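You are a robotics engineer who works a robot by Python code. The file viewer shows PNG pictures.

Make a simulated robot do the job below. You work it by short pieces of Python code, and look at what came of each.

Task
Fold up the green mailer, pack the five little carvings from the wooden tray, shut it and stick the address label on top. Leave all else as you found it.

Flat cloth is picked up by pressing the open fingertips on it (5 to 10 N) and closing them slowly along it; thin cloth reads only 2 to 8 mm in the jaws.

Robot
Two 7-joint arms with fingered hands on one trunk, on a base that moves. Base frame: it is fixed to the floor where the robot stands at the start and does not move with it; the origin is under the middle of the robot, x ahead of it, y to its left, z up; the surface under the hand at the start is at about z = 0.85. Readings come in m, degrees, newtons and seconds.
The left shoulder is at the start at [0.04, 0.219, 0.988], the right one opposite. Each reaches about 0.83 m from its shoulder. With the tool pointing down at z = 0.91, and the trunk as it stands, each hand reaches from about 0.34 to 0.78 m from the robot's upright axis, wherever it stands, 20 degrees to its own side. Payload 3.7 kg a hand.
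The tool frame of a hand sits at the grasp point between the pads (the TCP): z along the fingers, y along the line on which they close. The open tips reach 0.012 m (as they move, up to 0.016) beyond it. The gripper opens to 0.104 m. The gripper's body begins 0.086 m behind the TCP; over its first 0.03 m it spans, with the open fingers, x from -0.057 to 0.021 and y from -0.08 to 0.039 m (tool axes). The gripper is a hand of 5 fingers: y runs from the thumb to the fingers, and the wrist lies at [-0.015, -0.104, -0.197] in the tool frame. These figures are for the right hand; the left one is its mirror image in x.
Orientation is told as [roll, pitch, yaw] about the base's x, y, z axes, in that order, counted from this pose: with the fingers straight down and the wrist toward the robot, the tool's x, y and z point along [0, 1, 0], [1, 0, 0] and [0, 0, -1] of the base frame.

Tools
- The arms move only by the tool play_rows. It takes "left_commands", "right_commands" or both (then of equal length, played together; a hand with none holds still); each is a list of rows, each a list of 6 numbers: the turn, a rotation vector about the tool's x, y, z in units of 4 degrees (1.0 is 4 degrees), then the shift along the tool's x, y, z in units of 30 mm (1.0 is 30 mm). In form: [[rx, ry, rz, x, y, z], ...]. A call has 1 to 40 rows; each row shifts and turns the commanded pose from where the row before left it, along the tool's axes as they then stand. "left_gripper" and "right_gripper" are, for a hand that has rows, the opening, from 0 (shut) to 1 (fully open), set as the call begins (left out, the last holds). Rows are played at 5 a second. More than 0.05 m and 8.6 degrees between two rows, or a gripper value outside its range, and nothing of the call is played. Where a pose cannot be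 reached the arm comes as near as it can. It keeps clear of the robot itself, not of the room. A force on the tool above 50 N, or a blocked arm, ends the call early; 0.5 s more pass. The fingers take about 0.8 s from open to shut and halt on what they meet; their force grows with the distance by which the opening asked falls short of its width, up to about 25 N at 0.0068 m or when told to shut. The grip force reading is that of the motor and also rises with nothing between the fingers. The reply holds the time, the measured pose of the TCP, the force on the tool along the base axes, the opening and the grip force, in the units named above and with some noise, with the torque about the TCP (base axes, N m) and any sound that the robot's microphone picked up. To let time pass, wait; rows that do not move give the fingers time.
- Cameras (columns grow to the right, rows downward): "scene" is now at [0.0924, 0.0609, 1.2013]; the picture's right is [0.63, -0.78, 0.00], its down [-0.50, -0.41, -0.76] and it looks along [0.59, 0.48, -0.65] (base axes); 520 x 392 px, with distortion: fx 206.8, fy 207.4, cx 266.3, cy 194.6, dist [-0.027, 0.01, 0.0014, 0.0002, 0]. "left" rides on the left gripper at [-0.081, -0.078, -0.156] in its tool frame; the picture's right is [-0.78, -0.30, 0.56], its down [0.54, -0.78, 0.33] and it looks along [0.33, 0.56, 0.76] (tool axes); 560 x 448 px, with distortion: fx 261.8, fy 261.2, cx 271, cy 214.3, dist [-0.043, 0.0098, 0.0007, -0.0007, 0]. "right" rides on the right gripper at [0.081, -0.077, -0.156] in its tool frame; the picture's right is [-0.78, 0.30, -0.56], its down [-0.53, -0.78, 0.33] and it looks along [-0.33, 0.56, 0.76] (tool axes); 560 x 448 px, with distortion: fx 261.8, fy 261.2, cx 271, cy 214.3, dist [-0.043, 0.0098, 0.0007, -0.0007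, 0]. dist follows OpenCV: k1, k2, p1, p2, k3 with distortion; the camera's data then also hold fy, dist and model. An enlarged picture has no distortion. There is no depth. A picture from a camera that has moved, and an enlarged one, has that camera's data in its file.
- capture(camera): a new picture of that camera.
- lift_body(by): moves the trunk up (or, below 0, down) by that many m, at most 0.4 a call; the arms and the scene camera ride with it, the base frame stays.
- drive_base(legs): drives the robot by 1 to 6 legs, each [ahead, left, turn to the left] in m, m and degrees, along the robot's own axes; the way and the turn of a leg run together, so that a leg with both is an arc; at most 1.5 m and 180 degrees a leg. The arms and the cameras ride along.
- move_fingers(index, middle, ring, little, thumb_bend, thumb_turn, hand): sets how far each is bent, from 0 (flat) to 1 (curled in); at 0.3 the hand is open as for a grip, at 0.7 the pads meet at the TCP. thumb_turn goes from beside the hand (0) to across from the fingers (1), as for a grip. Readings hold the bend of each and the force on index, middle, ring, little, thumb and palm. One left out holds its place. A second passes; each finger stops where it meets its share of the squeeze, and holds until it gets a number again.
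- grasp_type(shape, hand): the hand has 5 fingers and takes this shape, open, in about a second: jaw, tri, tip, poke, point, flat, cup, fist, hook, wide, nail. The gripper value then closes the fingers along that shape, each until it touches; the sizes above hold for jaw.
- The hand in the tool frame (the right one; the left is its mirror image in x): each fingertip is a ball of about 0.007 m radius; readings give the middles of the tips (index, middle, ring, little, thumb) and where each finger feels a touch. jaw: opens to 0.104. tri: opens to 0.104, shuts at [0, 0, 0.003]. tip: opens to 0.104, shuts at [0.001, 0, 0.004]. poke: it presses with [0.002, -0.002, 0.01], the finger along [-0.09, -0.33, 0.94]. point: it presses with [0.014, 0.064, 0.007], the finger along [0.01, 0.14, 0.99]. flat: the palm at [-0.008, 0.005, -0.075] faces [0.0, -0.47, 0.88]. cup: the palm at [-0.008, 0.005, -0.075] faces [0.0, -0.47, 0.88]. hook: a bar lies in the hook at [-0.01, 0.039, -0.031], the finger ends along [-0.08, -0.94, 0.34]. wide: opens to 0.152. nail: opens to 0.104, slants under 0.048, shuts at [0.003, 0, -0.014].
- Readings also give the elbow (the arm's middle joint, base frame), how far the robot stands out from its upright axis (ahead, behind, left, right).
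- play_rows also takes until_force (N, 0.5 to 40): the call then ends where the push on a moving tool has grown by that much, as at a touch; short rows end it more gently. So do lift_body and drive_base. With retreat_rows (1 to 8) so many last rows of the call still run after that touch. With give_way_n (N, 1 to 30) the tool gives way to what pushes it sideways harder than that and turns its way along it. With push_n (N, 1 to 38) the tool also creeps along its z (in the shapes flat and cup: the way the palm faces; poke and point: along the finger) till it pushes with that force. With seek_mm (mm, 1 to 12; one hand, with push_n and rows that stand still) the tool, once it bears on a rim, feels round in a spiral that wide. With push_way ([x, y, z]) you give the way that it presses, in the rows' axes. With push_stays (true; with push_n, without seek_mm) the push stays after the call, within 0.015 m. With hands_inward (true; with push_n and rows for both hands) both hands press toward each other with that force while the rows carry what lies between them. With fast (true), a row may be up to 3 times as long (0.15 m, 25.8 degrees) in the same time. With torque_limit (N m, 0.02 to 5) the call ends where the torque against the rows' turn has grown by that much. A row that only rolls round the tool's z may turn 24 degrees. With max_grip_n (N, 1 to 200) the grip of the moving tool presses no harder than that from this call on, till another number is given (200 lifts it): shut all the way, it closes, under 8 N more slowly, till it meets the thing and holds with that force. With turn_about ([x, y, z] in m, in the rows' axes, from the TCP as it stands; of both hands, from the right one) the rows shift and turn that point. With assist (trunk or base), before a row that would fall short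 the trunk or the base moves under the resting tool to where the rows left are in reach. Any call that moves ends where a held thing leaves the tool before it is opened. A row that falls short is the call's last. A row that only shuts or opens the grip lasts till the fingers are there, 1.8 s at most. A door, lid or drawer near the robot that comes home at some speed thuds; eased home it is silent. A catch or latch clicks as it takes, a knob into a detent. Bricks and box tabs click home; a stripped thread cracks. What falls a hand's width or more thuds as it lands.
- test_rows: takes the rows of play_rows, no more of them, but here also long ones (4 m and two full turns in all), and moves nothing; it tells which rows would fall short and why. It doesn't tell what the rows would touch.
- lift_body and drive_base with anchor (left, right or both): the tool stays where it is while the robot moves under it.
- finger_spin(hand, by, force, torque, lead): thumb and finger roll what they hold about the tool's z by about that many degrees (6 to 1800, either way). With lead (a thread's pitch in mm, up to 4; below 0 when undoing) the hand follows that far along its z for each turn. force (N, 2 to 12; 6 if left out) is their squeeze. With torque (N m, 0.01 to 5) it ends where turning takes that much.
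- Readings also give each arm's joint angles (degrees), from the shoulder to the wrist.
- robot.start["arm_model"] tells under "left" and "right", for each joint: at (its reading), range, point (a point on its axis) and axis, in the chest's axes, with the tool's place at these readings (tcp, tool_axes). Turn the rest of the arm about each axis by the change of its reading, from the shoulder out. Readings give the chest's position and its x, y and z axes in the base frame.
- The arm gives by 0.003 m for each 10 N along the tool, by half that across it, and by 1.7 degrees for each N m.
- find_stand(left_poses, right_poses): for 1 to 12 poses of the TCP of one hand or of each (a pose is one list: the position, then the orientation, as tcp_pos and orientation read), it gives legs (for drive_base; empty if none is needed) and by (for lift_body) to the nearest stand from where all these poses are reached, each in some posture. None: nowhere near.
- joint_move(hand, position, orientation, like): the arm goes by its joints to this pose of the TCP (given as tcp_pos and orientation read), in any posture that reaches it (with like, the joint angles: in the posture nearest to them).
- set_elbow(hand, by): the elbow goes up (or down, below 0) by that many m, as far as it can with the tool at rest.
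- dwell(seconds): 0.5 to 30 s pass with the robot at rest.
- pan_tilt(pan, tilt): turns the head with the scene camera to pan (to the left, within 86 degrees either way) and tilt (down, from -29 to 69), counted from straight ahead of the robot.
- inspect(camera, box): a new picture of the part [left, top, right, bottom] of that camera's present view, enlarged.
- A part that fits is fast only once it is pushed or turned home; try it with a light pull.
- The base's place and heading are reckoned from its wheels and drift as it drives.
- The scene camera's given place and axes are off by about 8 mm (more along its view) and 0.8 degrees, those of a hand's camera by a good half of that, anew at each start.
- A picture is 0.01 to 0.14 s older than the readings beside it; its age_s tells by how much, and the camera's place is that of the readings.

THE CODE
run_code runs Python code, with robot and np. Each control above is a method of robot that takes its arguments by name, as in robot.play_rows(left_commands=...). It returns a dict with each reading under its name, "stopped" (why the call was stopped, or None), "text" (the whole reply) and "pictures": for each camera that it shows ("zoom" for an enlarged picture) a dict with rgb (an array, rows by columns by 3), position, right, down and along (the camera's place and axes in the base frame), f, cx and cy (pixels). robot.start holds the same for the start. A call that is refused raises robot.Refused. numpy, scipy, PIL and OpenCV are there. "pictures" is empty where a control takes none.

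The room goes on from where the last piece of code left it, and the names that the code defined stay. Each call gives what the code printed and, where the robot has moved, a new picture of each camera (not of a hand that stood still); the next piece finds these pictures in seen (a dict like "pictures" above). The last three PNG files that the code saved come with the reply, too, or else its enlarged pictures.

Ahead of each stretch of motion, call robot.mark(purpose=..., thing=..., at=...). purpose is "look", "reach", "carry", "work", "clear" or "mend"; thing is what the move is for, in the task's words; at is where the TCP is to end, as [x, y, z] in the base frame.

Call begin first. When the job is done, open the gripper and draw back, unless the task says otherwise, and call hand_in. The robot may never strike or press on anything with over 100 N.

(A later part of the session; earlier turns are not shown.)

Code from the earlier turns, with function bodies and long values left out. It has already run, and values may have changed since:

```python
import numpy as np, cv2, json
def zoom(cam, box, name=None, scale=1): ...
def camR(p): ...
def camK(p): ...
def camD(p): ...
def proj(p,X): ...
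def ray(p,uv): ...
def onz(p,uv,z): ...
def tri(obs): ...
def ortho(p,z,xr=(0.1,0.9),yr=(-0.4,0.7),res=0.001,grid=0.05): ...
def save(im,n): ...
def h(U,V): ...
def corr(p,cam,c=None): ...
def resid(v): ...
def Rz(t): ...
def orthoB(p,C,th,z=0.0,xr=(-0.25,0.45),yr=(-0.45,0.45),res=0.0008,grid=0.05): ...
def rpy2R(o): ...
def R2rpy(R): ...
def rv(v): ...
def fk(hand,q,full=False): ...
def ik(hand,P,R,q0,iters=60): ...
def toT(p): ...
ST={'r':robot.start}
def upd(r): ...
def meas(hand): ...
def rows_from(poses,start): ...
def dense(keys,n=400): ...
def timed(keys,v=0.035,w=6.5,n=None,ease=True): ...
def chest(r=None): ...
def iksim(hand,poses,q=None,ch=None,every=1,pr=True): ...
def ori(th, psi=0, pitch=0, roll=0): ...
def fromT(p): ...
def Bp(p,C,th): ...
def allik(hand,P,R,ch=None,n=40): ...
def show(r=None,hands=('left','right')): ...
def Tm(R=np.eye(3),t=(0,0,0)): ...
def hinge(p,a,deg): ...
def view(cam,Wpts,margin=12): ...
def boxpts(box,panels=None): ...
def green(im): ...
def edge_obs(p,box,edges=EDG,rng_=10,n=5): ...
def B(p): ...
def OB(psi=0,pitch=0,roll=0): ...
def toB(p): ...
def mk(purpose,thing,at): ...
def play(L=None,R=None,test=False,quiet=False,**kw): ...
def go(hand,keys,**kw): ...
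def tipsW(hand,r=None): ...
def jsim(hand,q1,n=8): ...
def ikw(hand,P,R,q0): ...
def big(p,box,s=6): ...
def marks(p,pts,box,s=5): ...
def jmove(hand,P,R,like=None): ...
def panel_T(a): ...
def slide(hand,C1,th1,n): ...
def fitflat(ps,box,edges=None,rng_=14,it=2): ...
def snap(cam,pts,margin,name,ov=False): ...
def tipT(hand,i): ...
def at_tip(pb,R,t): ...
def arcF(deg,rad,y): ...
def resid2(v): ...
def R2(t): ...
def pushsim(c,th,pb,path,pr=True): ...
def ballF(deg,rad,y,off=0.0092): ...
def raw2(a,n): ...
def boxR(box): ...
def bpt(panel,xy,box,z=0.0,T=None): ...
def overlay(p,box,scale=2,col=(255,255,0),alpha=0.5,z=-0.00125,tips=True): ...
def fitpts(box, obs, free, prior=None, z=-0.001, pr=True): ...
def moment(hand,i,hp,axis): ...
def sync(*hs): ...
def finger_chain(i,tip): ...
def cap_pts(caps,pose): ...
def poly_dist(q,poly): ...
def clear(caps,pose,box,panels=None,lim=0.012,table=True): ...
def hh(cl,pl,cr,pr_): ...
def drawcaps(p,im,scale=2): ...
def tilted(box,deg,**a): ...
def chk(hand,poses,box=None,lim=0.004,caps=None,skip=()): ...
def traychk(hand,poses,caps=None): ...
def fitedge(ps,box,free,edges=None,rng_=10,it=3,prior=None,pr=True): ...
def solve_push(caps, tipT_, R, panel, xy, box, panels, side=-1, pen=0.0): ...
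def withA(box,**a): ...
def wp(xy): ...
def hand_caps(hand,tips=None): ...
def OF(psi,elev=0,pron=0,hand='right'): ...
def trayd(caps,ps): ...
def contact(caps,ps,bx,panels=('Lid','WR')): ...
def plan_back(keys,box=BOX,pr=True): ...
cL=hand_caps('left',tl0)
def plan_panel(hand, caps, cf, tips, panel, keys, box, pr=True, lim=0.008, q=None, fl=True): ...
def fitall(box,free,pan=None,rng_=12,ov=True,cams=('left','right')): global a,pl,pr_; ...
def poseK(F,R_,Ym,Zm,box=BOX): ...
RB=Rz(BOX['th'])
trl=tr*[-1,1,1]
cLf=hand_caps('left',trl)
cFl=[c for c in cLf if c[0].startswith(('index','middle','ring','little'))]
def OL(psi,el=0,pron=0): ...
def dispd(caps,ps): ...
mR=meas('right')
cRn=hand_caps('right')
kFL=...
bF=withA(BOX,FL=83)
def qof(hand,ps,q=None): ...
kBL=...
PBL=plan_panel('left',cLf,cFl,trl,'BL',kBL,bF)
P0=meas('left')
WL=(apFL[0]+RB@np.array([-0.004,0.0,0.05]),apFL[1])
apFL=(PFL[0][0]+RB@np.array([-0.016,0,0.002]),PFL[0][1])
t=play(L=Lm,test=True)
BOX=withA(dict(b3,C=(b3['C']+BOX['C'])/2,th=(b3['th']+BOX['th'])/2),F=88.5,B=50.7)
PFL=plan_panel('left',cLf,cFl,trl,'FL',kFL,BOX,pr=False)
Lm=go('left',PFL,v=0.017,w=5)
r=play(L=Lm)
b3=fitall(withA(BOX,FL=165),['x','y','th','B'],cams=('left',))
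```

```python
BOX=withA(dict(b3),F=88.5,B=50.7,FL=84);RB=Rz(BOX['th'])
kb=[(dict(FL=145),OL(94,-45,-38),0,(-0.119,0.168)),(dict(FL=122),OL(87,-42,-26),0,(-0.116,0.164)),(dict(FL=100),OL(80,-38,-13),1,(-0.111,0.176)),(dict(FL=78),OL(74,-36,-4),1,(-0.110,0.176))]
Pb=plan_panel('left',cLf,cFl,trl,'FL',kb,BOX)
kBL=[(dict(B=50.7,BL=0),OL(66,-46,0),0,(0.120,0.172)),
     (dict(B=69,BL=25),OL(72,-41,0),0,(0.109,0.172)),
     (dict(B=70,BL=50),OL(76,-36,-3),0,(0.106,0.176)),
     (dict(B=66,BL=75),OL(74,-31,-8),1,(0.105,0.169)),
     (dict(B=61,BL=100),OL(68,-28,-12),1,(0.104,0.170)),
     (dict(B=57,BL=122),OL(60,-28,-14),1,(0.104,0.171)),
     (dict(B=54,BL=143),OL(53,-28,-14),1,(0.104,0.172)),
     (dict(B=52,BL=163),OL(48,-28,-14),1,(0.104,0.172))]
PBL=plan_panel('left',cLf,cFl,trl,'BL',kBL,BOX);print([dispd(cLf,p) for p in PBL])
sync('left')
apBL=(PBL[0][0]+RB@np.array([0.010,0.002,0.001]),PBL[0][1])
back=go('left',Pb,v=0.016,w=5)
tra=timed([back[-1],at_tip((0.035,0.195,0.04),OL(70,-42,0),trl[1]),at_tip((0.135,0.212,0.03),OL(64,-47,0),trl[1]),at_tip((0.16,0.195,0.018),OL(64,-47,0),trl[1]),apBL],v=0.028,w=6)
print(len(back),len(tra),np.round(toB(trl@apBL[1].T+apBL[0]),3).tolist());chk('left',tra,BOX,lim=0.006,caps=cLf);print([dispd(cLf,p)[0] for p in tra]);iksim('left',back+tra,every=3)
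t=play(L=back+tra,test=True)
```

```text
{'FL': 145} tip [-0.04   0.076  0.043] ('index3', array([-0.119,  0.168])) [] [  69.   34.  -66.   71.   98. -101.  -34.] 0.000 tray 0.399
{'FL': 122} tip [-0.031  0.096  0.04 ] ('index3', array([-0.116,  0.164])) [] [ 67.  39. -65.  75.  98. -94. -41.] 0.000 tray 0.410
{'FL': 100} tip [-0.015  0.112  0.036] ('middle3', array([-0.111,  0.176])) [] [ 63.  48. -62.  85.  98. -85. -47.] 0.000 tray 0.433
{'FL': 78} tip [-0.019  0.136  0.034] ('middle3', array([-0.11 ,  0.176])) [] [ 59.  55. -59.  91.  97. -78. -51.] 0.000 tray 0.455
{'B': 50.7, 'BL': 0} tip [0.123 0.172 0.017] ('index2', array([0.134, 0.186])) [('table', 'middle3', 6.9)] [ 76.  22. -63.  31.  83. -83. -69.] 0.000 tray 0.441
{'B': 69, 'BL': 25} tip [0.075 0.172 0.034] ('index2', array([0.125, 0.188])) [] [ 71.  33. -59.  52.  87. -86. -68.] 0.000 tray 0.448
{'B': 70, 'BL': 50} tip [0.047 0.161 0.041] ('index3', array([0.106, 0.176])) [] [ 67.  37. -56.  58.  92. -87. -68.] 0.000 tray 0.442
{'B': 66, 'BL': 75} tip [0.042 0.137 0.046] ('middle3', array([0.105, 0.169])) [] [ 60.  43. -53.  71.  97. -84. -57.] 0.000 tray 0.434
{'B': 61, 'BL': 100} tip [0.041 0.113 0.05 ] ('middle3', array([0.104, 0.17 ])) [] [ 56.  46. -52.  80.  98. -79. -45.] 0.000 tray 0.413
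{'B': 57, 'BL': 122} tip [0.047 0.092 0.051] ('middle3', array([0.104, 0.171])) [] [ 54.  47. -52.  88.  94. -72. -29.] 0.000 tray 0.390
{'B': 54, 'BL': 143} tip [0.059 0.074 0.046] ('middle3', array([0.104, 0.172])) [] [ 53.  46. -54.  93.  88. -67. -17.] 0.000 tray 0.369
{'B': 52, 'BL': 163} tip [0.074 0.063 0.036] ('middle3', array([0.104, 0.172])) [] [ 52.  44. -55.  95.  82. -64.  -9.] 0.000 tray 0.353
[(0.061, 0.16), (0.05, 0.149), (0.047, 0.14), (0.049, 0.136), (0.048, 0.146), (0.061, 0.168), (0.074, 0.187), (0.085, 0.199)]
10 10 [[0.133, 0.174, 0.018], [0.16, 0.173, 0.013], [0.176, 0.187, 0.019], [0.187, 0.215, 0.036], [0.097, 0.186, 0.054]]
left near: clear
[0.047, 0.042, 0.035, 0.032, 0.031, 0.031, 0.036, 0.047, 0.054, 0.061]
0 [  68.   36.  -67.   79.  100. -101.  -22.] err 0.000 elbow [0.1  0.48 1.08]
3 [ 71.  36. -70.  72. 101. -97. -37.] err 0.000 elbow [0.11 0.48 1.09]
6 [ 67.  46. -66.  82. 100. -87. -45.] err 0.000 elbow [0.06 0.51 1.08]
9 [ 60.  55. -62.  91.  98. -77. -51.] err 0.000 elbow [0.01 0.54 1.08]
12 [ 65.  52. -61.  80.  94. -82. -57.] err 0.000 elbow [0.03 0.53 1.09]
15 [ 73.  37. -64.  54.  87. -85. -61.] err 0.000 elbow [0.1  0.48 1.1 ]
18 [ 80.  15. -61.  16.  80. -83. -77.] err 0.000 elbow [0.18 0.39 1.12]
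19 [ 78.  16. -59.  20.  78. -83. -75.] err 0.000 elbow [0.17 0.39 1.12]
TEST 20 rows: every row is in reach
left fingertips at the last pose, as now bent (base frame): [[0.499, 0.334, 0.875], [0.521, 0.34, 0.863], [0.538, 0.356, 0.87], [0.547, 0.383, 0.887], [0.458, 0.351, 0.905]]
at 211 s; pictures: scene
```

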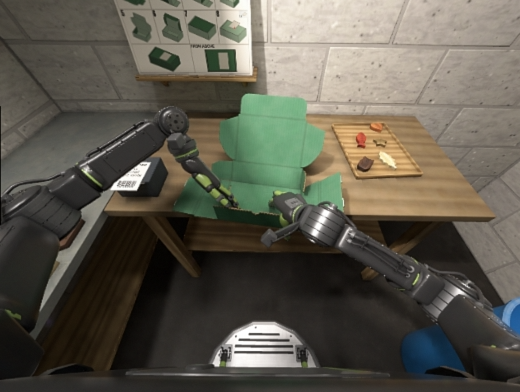

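```python
PBL[0]=(PBL[0][0]+[0,0,0.004]+RB@np.array([0.003,0,0]),PBL[0][1])
apBL=(PBL[0][0]+RB@np.array([0.008,0.002,0.001]),PBL[0][1])
tra=timed([back[-1],at_tip((0.035,0.195,0.04),OL(70,-42,0),trl[1]),at_tip((0.135,0.214,0.032),OL(64,-47,0),trl[1]),at_tip((0.16,0.197,0.022),OL(64,-47,0),trl[1]),apBL],v=0.028,w=6)
chk('left',tra,BOX,lim=0.006,caps=cLf)
mk('reach','green mailer: back left ear',apBL[0])
r=play(L=back+tra);show(hands=['right'])
print(np.round(toB(tipsW('left')),3))
b3=fitall(BOX,['x','y','th','B'],cams=('left',))
```

```text
left near: clear
  left off target 0.0022 m 0.3 deg
t 215.2 stopped: None
  left tcp [0.4645, 0.4293, 0.8828] ori [0.0, 18.3, -61.8] F [-0.2, 0.3, -0.5] w 0.0001 fing [0.0, 0.0, 0.0, 0.1, 0.1, 0.1] q [79.8, 15.3, -60.9, 18.6, 80.0, -83.7, -75.2]
  >> left joints allow a turn about the tool's z of: [0.0, -160.0]
t 215.2 stopped: None
  right tcp [0.3323, 0.0861, 0.8511] ori [0.8, -10.3, 35.1] F [-1.4, 0.1, 16.2] w 0.0949 fing [2.7, 11.2, 1.1, 0.1, 1.2, 0.0] q [30.7, 30.3, -54.5, 125.1, 13.1, -78.0, 44.4]
  >> left joints allow a turn about the tool's z of: [0.0, -160.0]
[[0.136 0.172 0.023]
 [0.16  0.172 0.016]
 [0.179 0.186 0.024]
 [0.191 0.213 0.04 ]
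 [0.099 0.187 0.058]]
C T [0.4015 0.0669 0.8512] th 4.2 pit 0.0 rol 0.0 {'F': 88.5, 'B': 51.5, 'FL': 84.0, 'FR': 87.0, 'BR': 82.0, 'WR': 5.0, 'SR': 46.0} [67, 25] res 0.70
at 215 s; pictures: scene, left, a.png, b.png, c.png
```

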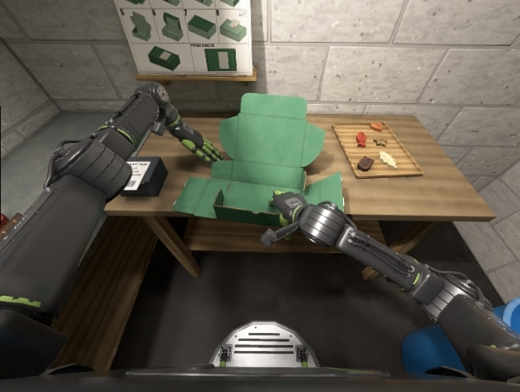

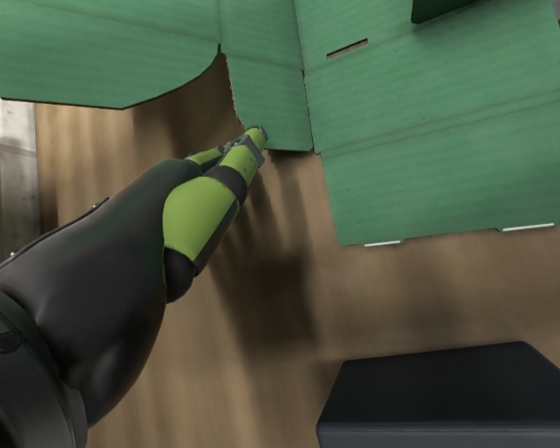

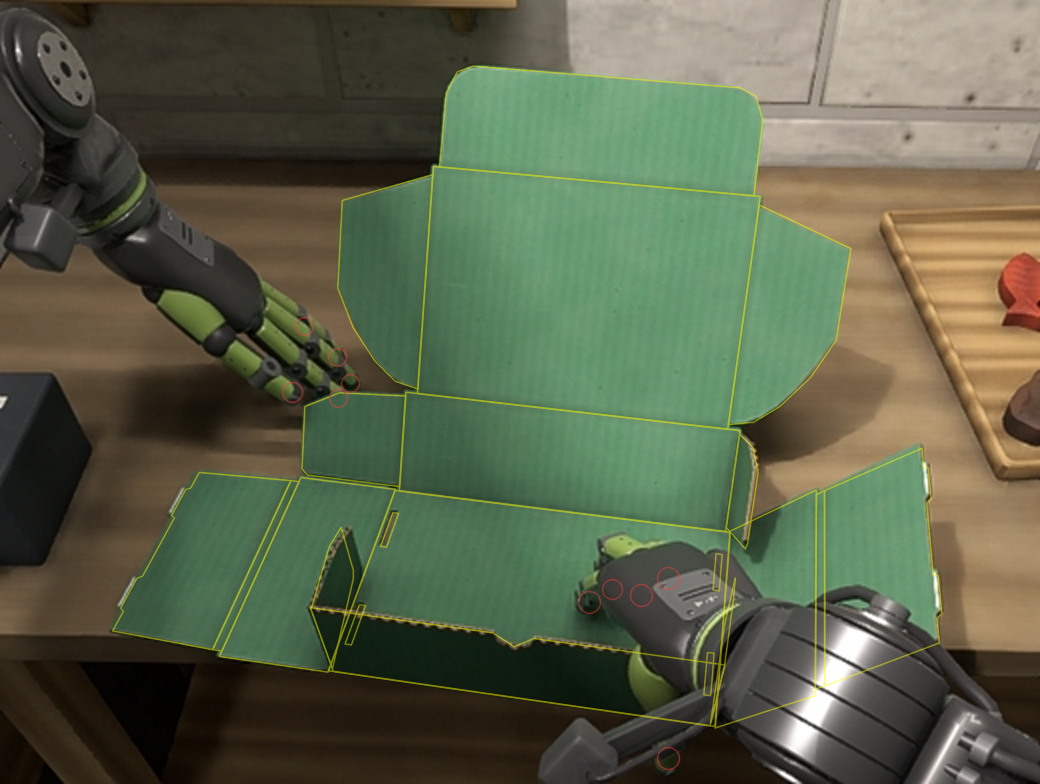

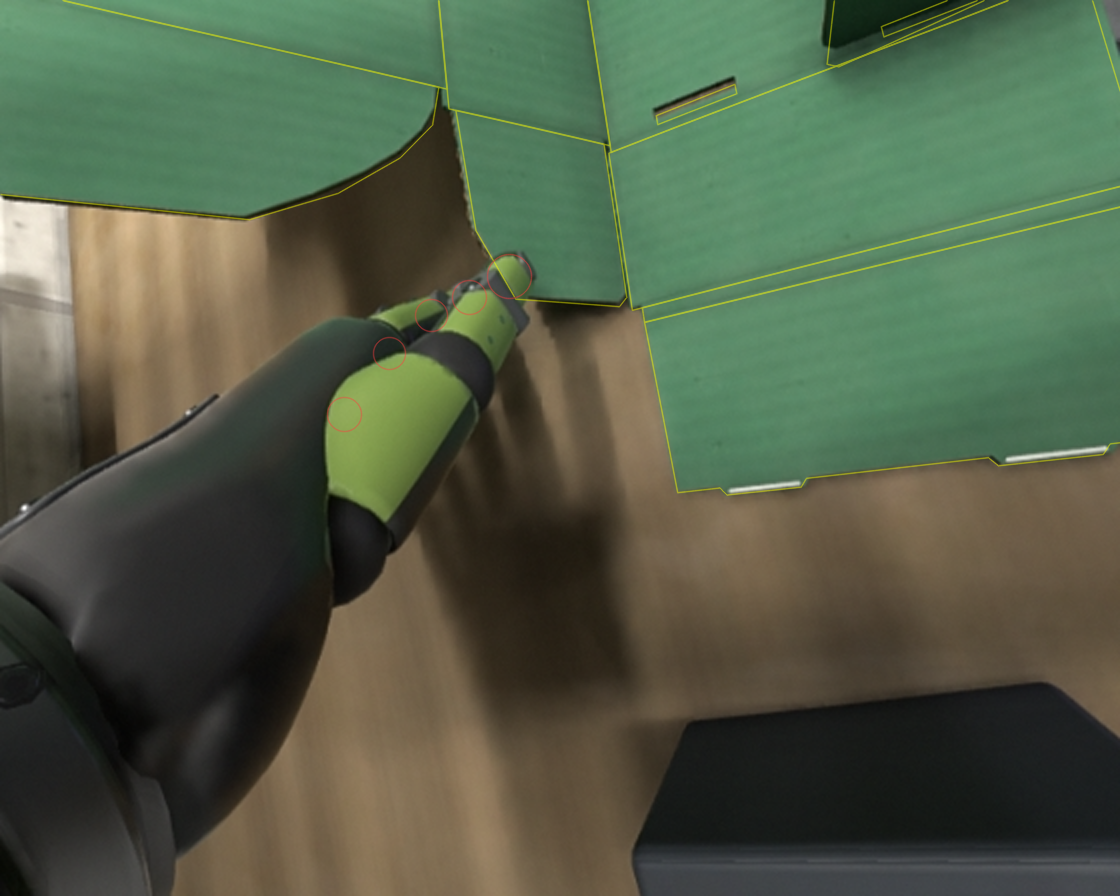

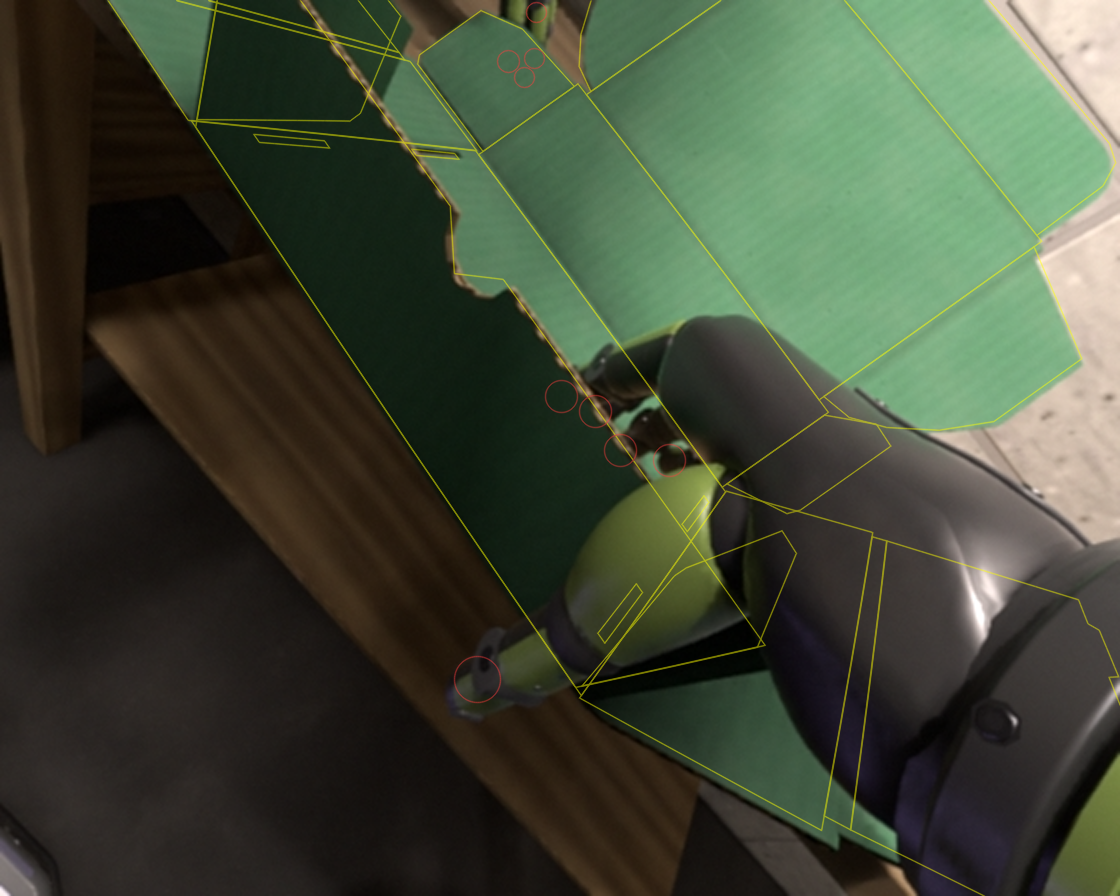

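```python
sync('left')
Lm=go('left',PBL,v=0.017,w=5);print(len(Lm))
mk('work','green mailer: fold the back left ear in',Lm[-1][0])
r=play(L=Lm);show(hands=['right'])
b3=fitall(withA(BOX,FL=88,BL=165,B=51),['x','y','th','B'],cams=('left',))
```

```text
16
  left off target 0.0020 m 0.4 deg
t 219.5 stopped: None
  left tcp [0.3489, 0.2771, 0.8714] ori [-12.5, 0.7, -37.7] F [-0.3, 0.6, 1.3] w 0.096 fing [0.1, 0.6, 0.0, 0.0, 0.1, 0.0] q [52.2, 43.8, -54.5, 94.7, 81.9, -64.8, -8.9]
  >> left joints allow a turn about the tool's z of: [140.0, -190.0]
t 219.5 stopped: None
  right tcp [0.3323, 0.0861, 0.8511] ori [0.8, -10.3, 35.1] F [-0.4, 0.6, 15.0] w 0.0949 fing [2.8, 11.4, 1.2, 0.0, 0.6, 0.1] q [30.7, 30.3, -54.5, 124.9, 13.1, -77.8, 44.3]
  >> left joints allow a turn about the tool's z of: [140.0, -190.0]
C T [0.4017 0.0688 0.8512] th 4.2 pit 0.0 rol 0.0 {'F': 88.5, 'B': 49.4, 'FL': 88.0, 'FR': 87.0, 'BL': 165.0, 'BR': 82.0, 'WR': 5.0, 'SR': 46.0} [51, 4] res 0.62
at 220 s; pictures: scene, left, a.png, b.png, c.png
```

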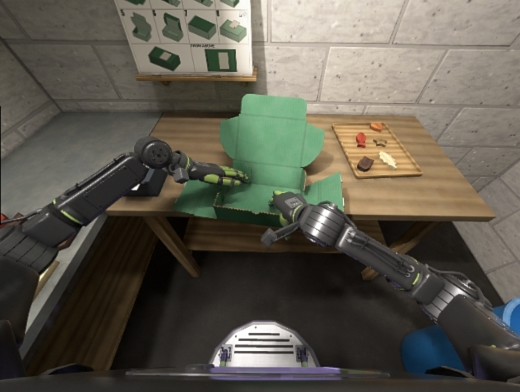

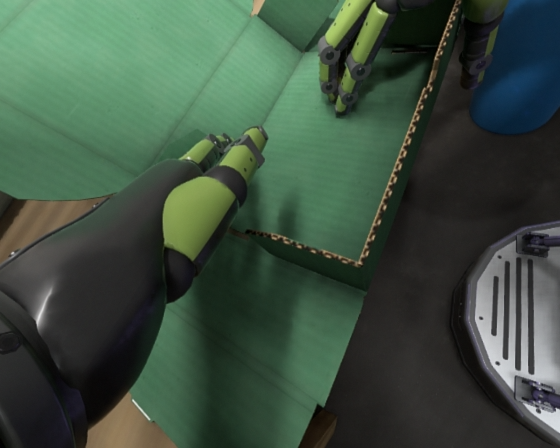

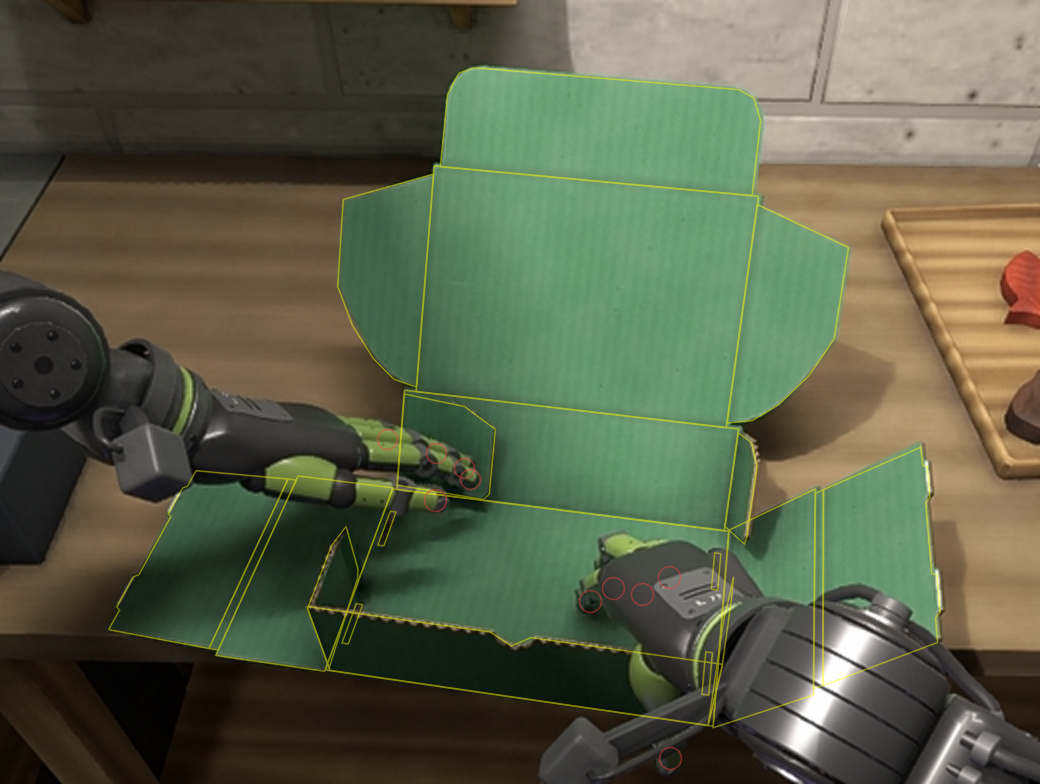

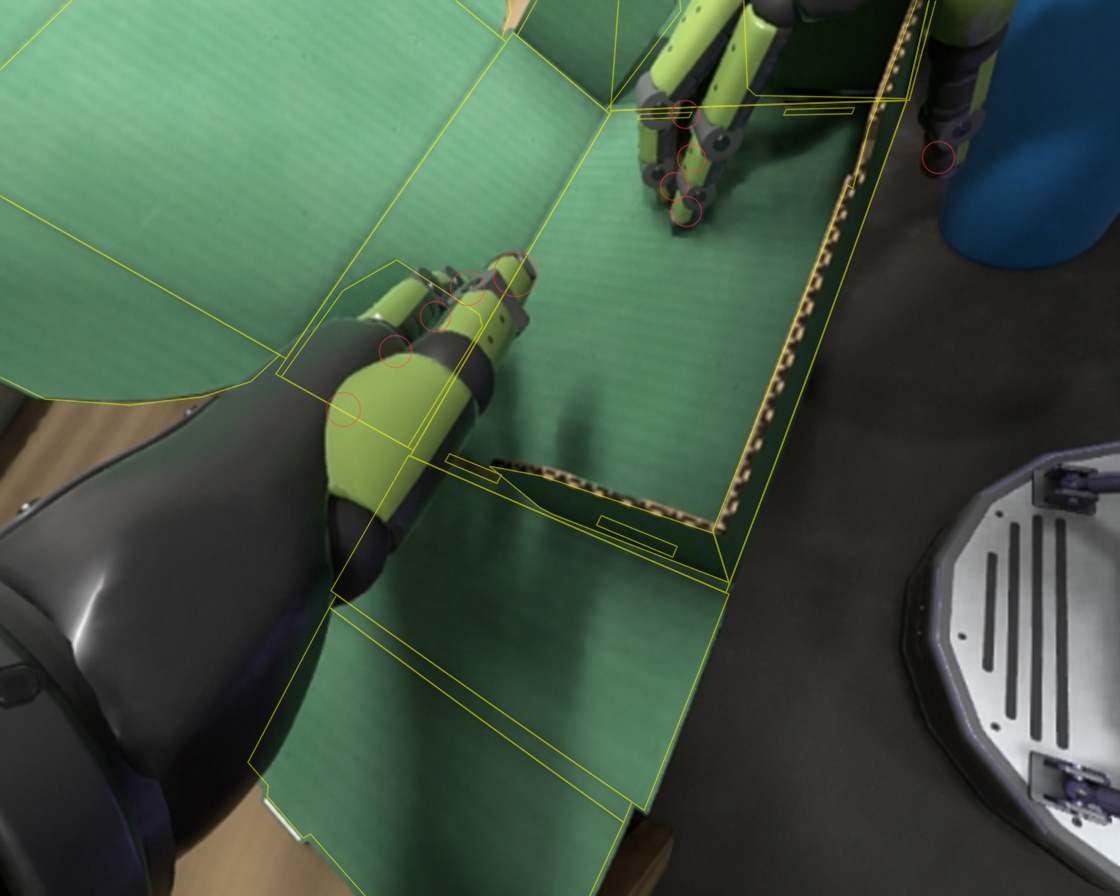

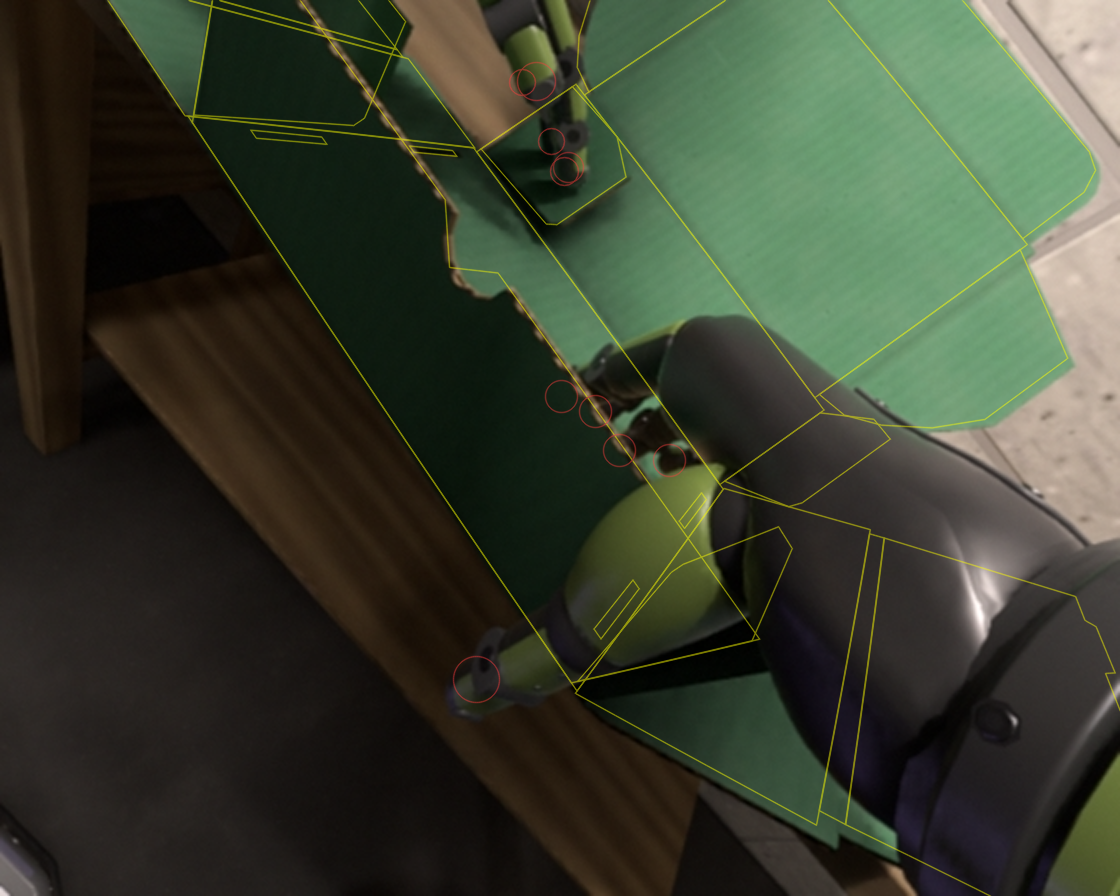

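```python
BOX=withA(dict(b3,C=(b3['C']+BOX['C'])/2),F=88.5,B=49.5,FL=88,BL=83);RB=Rz(BOX['th'])
def solveB(caps,ps,box,key='B',pan='BL',lo=45,hi=100):
    def pen(b):
        return clear(caps,ps,withA(box,**{key:b}),[pan],lim=1,table=False)[0]
    if pen(lo)[2]>0: return lo,None
    # walk up to the first angle that is free
    b=lo
    while b<hi and pen(b)[2]<0: b+=0.5
    return b,contact(caps,ps,withA(box,**{key:b}),[pan])[1:]
PM=np.array([0.0195,0.045,-0.0595])   # tool point between the middle and ring fingers' first joints
Rc=OL(80,-8,-7)
for X,Z in((0.066,0.104),(0.064,0.094),(0.05,0.091),(0.036,0.087),(0.022,0.082),(0.012,0.077),(0.005,0.074),(0.004,0.072)):
    ps=at_tip((X,0.120,Z),Rc,PM);b,c=solveB(cLf,ps,BOX);bx=withA(BOX,B=b)
    print(X,Z,'B',b,c,[x for x in clear(cLf,ps,bx,lim=0.01) if x[0]!='BL'],dispd(cLf,ps)[0],np.round(qof('left',ps)[0]),hh(cLf,ps,hand_caps('right'),meas('right'))[2])
print(np.round(toB(trl@Rc.T+ps[0]),3))
```

```text
0.066 0.104 B 45 None [] 0.04 [ 56.  31. -45.  58. 109. -82. -72.] 102.6
0.064 0.094 B 45 None [] 0.031 [ 56.  31. -45.  57. 109. -82. -73.] 99.5
0.05 0.091 B 56.5 ('ring1', array([0.143, 0.179])) [] 0.028 [ 53.  33. -45.  63. 109. -81. -71.] 93.2
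0.036 0.087 B 66.0 ('ring1', array([0.143, 0.178])) [] 0.023 [ 51.  35. -45.  67. 110. -79. -70.] 87.6
0.022 0.082 B 77.5 ('little2', array([0.149, 0.154])) [] 0.018 [ 48.  37. -45.  71. 110. -78. -69.] 82.5
0.012 0.077 B 88.0 ('little2', array([0.148, 0.148])) [('FL', 'thumb2', 4.9)] 0.013 [ 47.  39. -45.  74. 110. -77. -69.] 77.8
0.005 0.074 B 45 None [('FL', 'thumb2', 1.6), ('F', 'thumb2', 9.4)] 0.01 [ 45.  40. -45.  76. 110. -76. -69.] 75.4
0.004 0.072 B 96.5 ('little2', array([0.149, 0.146])) [('FL', 'thumb2', -0.4), ('F', 'thumb2', 7.6)] 0.008 [ 45.  40. -45.  76. 110. -76. -69.] 74.6
[[-0.018  0.056  0.057]
 [ 0.008  0.048  0.056]
 [ 0.026  0.062  0.055]
 [ 0.042  0.092  0.054]
 [-0.052  0.093  0.072]]
at 220 s; pictures: none, as the robot has not moved
```

```python
def solveB(caps,ps,box,key='B',pan='BL',lo=45,hi=96):
    b=hi
    while b>lo and clear(caps,ps,withA(box,**{key:b}),[pan],lim=1,table=False)[0][2]>0: b-=0.5
    return b,contact(caps,ps,withA(box,**{key:b}),[pan])[1:]
Rc=OL(82,-10,-5)
for X,Z in((0.066,0.106),(0.064,0.096),(0.05,0.091),(0.036,0.087),(0.022,0.081),(0.012,0.076),(0.006,0.073),(0.005,0.071)):
    ps=at_tip((X,0.108,Z),Rc,PM);b,c=solveB(cLf,ps,BOX);bx=withA(BOX,B=max(b,49.5))
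    print(X,Z,'B',b,c,[x for x in clear(cLf,ps,bx,lim=0.012) if x[0]!='BL'],clear(cFl,ps,bx,['FL'],lim=0.02,table=False),dispd(cLf,ps)[0],np.round(qof('left',ps)[0]))
print(np.round(toB(trl@Rc.T+ps[0]),3))
kb=[(dict(B=51,BL=143),OL(53,-28,-14),1,(0.104,0.172)),(dict(B=51,BL=120),OL(60,-26,-13),1,(0.107,0.171)),(dict(B=51,BL=98),OL(68,-23,-11),1,(0.111,0.170)),(dict(B=51,BL=77),OL(74,-19,-8),1,(0.116,0.170))]
Pb=plan_panel('left',cLf,cFl,trl,'BL',kb,BOX)
```

```text
0.066 0.106 B 45.0 ('middle1', array([0.14 , 0.207])) [] [] 0.054 [ 58.  30. -47.  58. 107. -83. -72.]
0.064 0.096 B 45.0 ('ring1', array([0.143, 0.188])) [] [] 0.046 [ 57.  30. -47.  58. 107. -82. -73.]
0.05 0.091 B 51.0 ('ring1', array([0.138, 0.189])) [] [] 0.04 [ 54.  32. -47.  63. 107. -81. -72.]
0.036 0.087 B 60.0 ('ring1', array([0.138, 0.188])) [] [] 0.036 [ 52.  34. -46.  68. 108. -79. -71.]
0.022 0.081 B 72.5 ('little1', array([0.149, 0.165])) [('FL', 'thumb2', 9.2)] [('FL', 'index1', 17.6)] 0.03 [ 50.  36. -46.  72. 108. -78. -70.]
0.012 0.076 B 81.5 ('little1', array([0.15 , 0.164])) [('FL', 'thumb2', 3.8)] [('FL', 'index1', 8.9)] 0.025 [ 48.  38. -46.  74. 108. -77. -70.]
0.006 0.073 B 86.0 ('little1', array([0.15 , 0.163])) [('FL', 'thumb2', 0.6), ('F', 'thumb2', 8.7)] [('FL', 'index1', 3.8)] 0.022 [ 47.  39. -46.  76. 108. -76. -70.]
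0.005 0.071 B 89.0 ('little1', array([0.15 , 0.159])) [('FL', 'thumb2', -1.4), ('F', 'thumb2', 7.2)] [('FL', 'index1', 1.6)] 0.02 [ 47.  39. -46.  76. 108. -76. -70.]
[[-0.019  0.046  0.052]
 [ 0.006  0.037  0.053]
 [ 0.026  0.049  0.053]
 [ 0.043  0.079  0.053]
 [-0.052  0.083  0.068]]
{'B': 51, 'BL': 143} tip [0.062 0.074 0.047] ('middle3', array([0.104, 0.172])) [] [ 53.  46. -53.  93.  87. -68. -17.] 0.000 tray 0.368
{'B': 51, 'BL': 120} tip [0.054 0.094 0.056] ('middle3', array([0.107, 0.171])) [] [ 53.  47. -51.  87.  95. -72. -32.] 0.000 tray 0.391
{'B': 51, 'BL': 98} tip [0.055 0.115 0.061] ('middle3', array([0.111, 0.17 ])) [] [ 55.  44. -49.  75. 101. -78. -50.] 0.000 tray 0.412
{'B': 51, 'BL': 77} tip [0.061 0.135 0.063] ('middle3', array([0.116, 0.17 ])) [] [ 57.  40. -47.  61. 104. -84. -67.] 0.000 tray 0.429
at 220 s; pictures: none, as the robot has not moved
```

```python
sync('left')
C0=at_tip((0.078,0.108,0.107),Rc,PM)
back=go('left',Pb,v=0.016,w=5)
tra=timed([back[-1],at_tip((0.068,0.143,0.092),OL(78,-15,-6),trl[1]),at_tip((0.076,0.10,0.102),OL(81,-11,-5),trl[1]),C0],v=0.024,w=6)
print(len(back),len(tra));chk('left',tra,BOX,lim=0.006,caps=cLf);print([dispd(cLf,p)[0] for p in back+tra])
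t=play(L=back+tra,test=True)
if 'every row is in reach' in t['text']:
    mk('reach','green mailer: over the left ears',C0[0])
    r=play(L=back+tra);show(hands=['right'])
    print(np.round(toB(tipsW('left')),3))
    b3=fitall(BOX,['x','y','th','B'],cams=('left',))
```

```text
9 8
left near: clear
[0.081, 0.075, 0.067, 0.058, 0.049, 0.043, 0.037, 0.031, 0.028, 0.034, 0.041, 0.042, 0.041, 0.043, 0.048, 0.053, 0.056]
TEST 17 rows: every row is in reach
left fingertips at the last pose, as now bent (base frame): [[0.427, 0.206, 0.944], [0.451, 0.201, 0.939], [0.471, 0.214, 0.94], [0.487, 0.243, 0.942], [0.39, 0.243, 0.955]]
  left off target 0.0020 m 0.1 deg
t 223.3 stopped: None
  left tcp [0.4152, 0.2898, 0.8878] ori [-5.3, -17.9, -75.3] F [0.7, 0.1, 0.6] w 0.096 fing [0.0, 0.0, 0.0, 0.0, 0.1, 0.1] q [60.3, 27.5, -47.7, 53.2, 107.1, -83.5, -74.4]
  >> left joints allow a turn about the tool's z of: [30.0, -220.0]
t 223.3 stopped: None
  right tcp [0.3325, 0.0861, 0.8511] ori [0.8, -10.3, 35.1] F [-1.4, -0.1, 15.3] w 0.0948 fing [2.9, 11.3, 1.3, 0.0, 0.6, 0.1] q [30.8, 30.3, -54.4, 125.0, 13.2, -78.0, 44.3]
  >> left joints allow a turn about the tool's z of: [30.0, -220.0]
[[0.055 0.045 0.091]
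 [0.079 0.038 0.087]
 [0.099 0.05  0.087]
 [0.119 0.078 0.089]
 [0.021 0.085 0.102]]
C T [0.4019 0.0681 0.8512] th 4.3 pit 0.0 rol 0.0 {'F': 88.5, 'B': 49.5, 'FL': 88.0, 'FR': 87.0, 'BL': 83.0, 'BR': 82.0, 'WR': 5.0, 'SR': 46.0} [57, 35] res 0.46
at 223 s; pictures: scene, left, a.png, b.png, c.png
```

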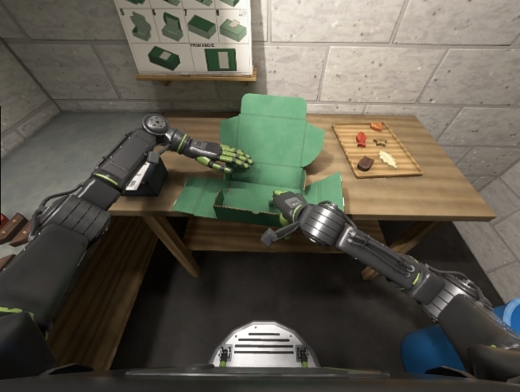

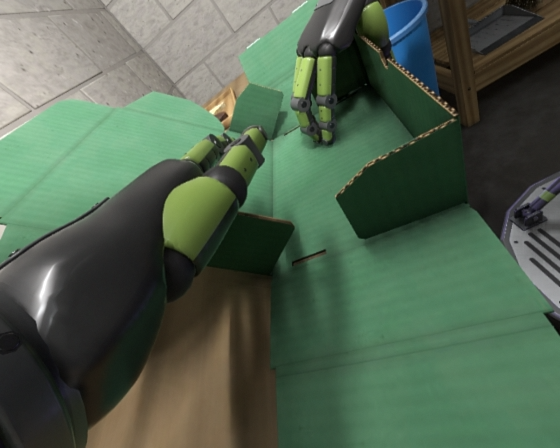

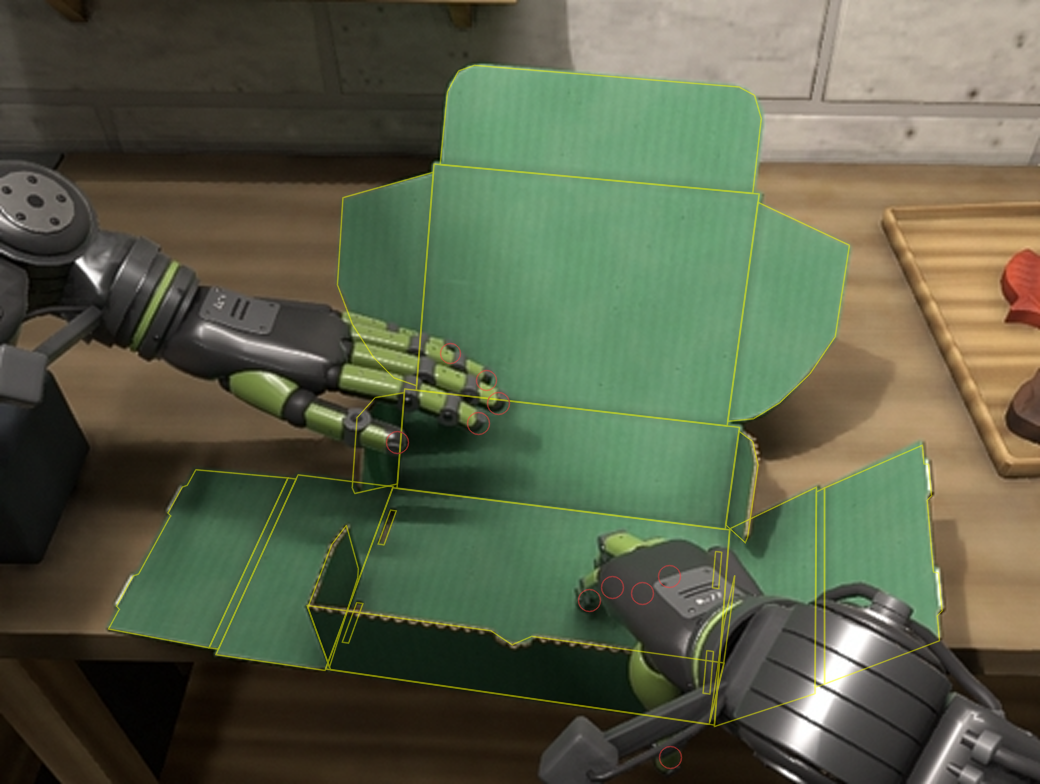

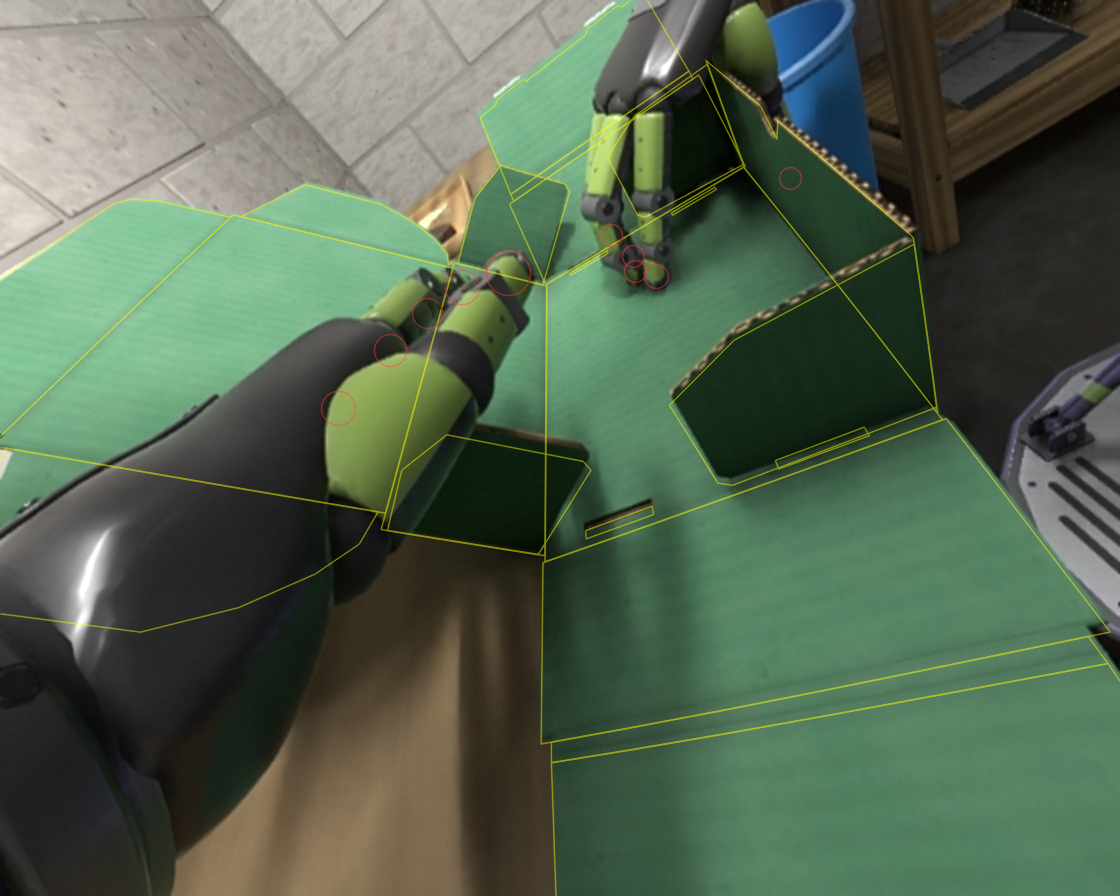

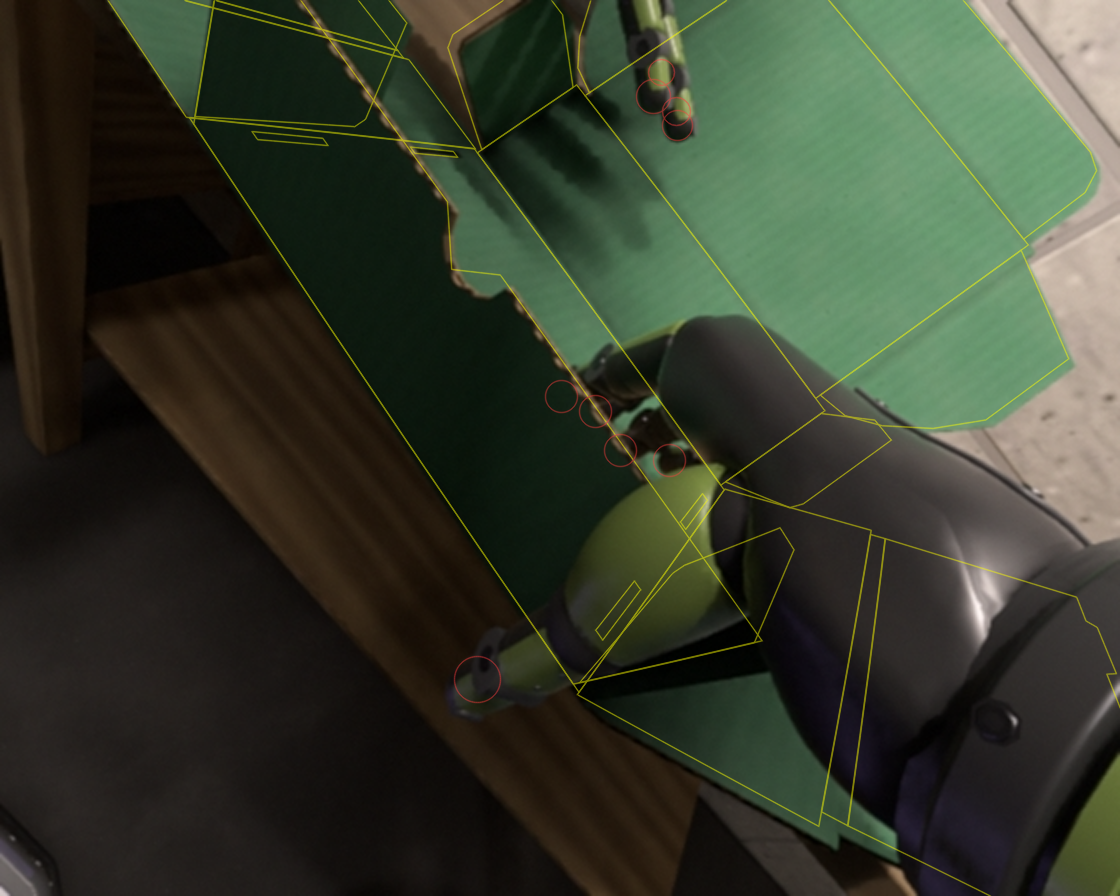

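```python
BOX=withA(BOX,BL=86,FL=89)
sync('left')
Lm=go('left',[at_tip((X,0.108,Z),Rc,PM) for X,Z in((0.060,0.093),(0.036,0.086),(0.020,0.080),(0.010,0.075),(0.005,0.072))],v=0.009);print(len(Lm))
mk('work','green mailer: press the left ears down to stand the back wall up',Lm[-1][0])
r=play(L=Lm);show(hands=['right']);print(r['left_touch'],r['left_fingertips'])
b3=fitall(withA(BOX,B=84),['x','y','th','B','Lid'],cams=('left','right'),rng_=20)
```

```text
11
  left off target 0.0025 m 0.4 deg
t 226.0 stopped: None
  left tcp [0.3431, 0.2837, 0.8571] ori [-4.9, -18.1, -75.3] F [0.1, 0.3, 3.1] w 0.096 fing [0.0, 0.1, 0.1, 2.9, 0.9, 0.0] q [46.4, 38.4, -44.9, 76.5, 107.5, -76.5, -68.9]
  >> left joints allow a turn about the tool's z of: [110.0, -220.0]
t 226.0 stopped: None
  right tcp [0.3323, 0.0861, 0.8511] ori [0.8, -10.3, 35.1] F [0.8, -0.7, 13.7] w 0.0949 fing [2.8, 10.9, 1.1, 0.1, 0.6, 0.0] q [30.8, 30.2, -54.4, 125.0, 13.2, -78.0, 44.3]
  >> left joints allow a turn about the tool's z of: [110.0, -220.0]
[None, None, None, [0.054, 0.0429, -0.0609], [-0.031, 0.0292, -0.0547]] [[-0.0118, 0.0964, -0.0253], [0.0113, 0.1061, -0.0198], [0.0324, 0.0979, -0.0242], [0.0551, 0.0757, -0.0368], [-0.0424, 0.0564, -0.0477]]
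C T [0.4033 0.0677 0.8512] th 4.2 pit 0.0 rol 0.0 {'F': 88.5, 'B': 78.6, 'Lid': -0.4, 'FL': 89.0, 'FR': 87.0, 'BL': 86.0, 'BR': 82.0, 'WR': 5.0, 'SR': 46.0} [46, 27, 0] res 0.66
at 226 s; pictures: scene, left, a.png, b.png, c.png
```

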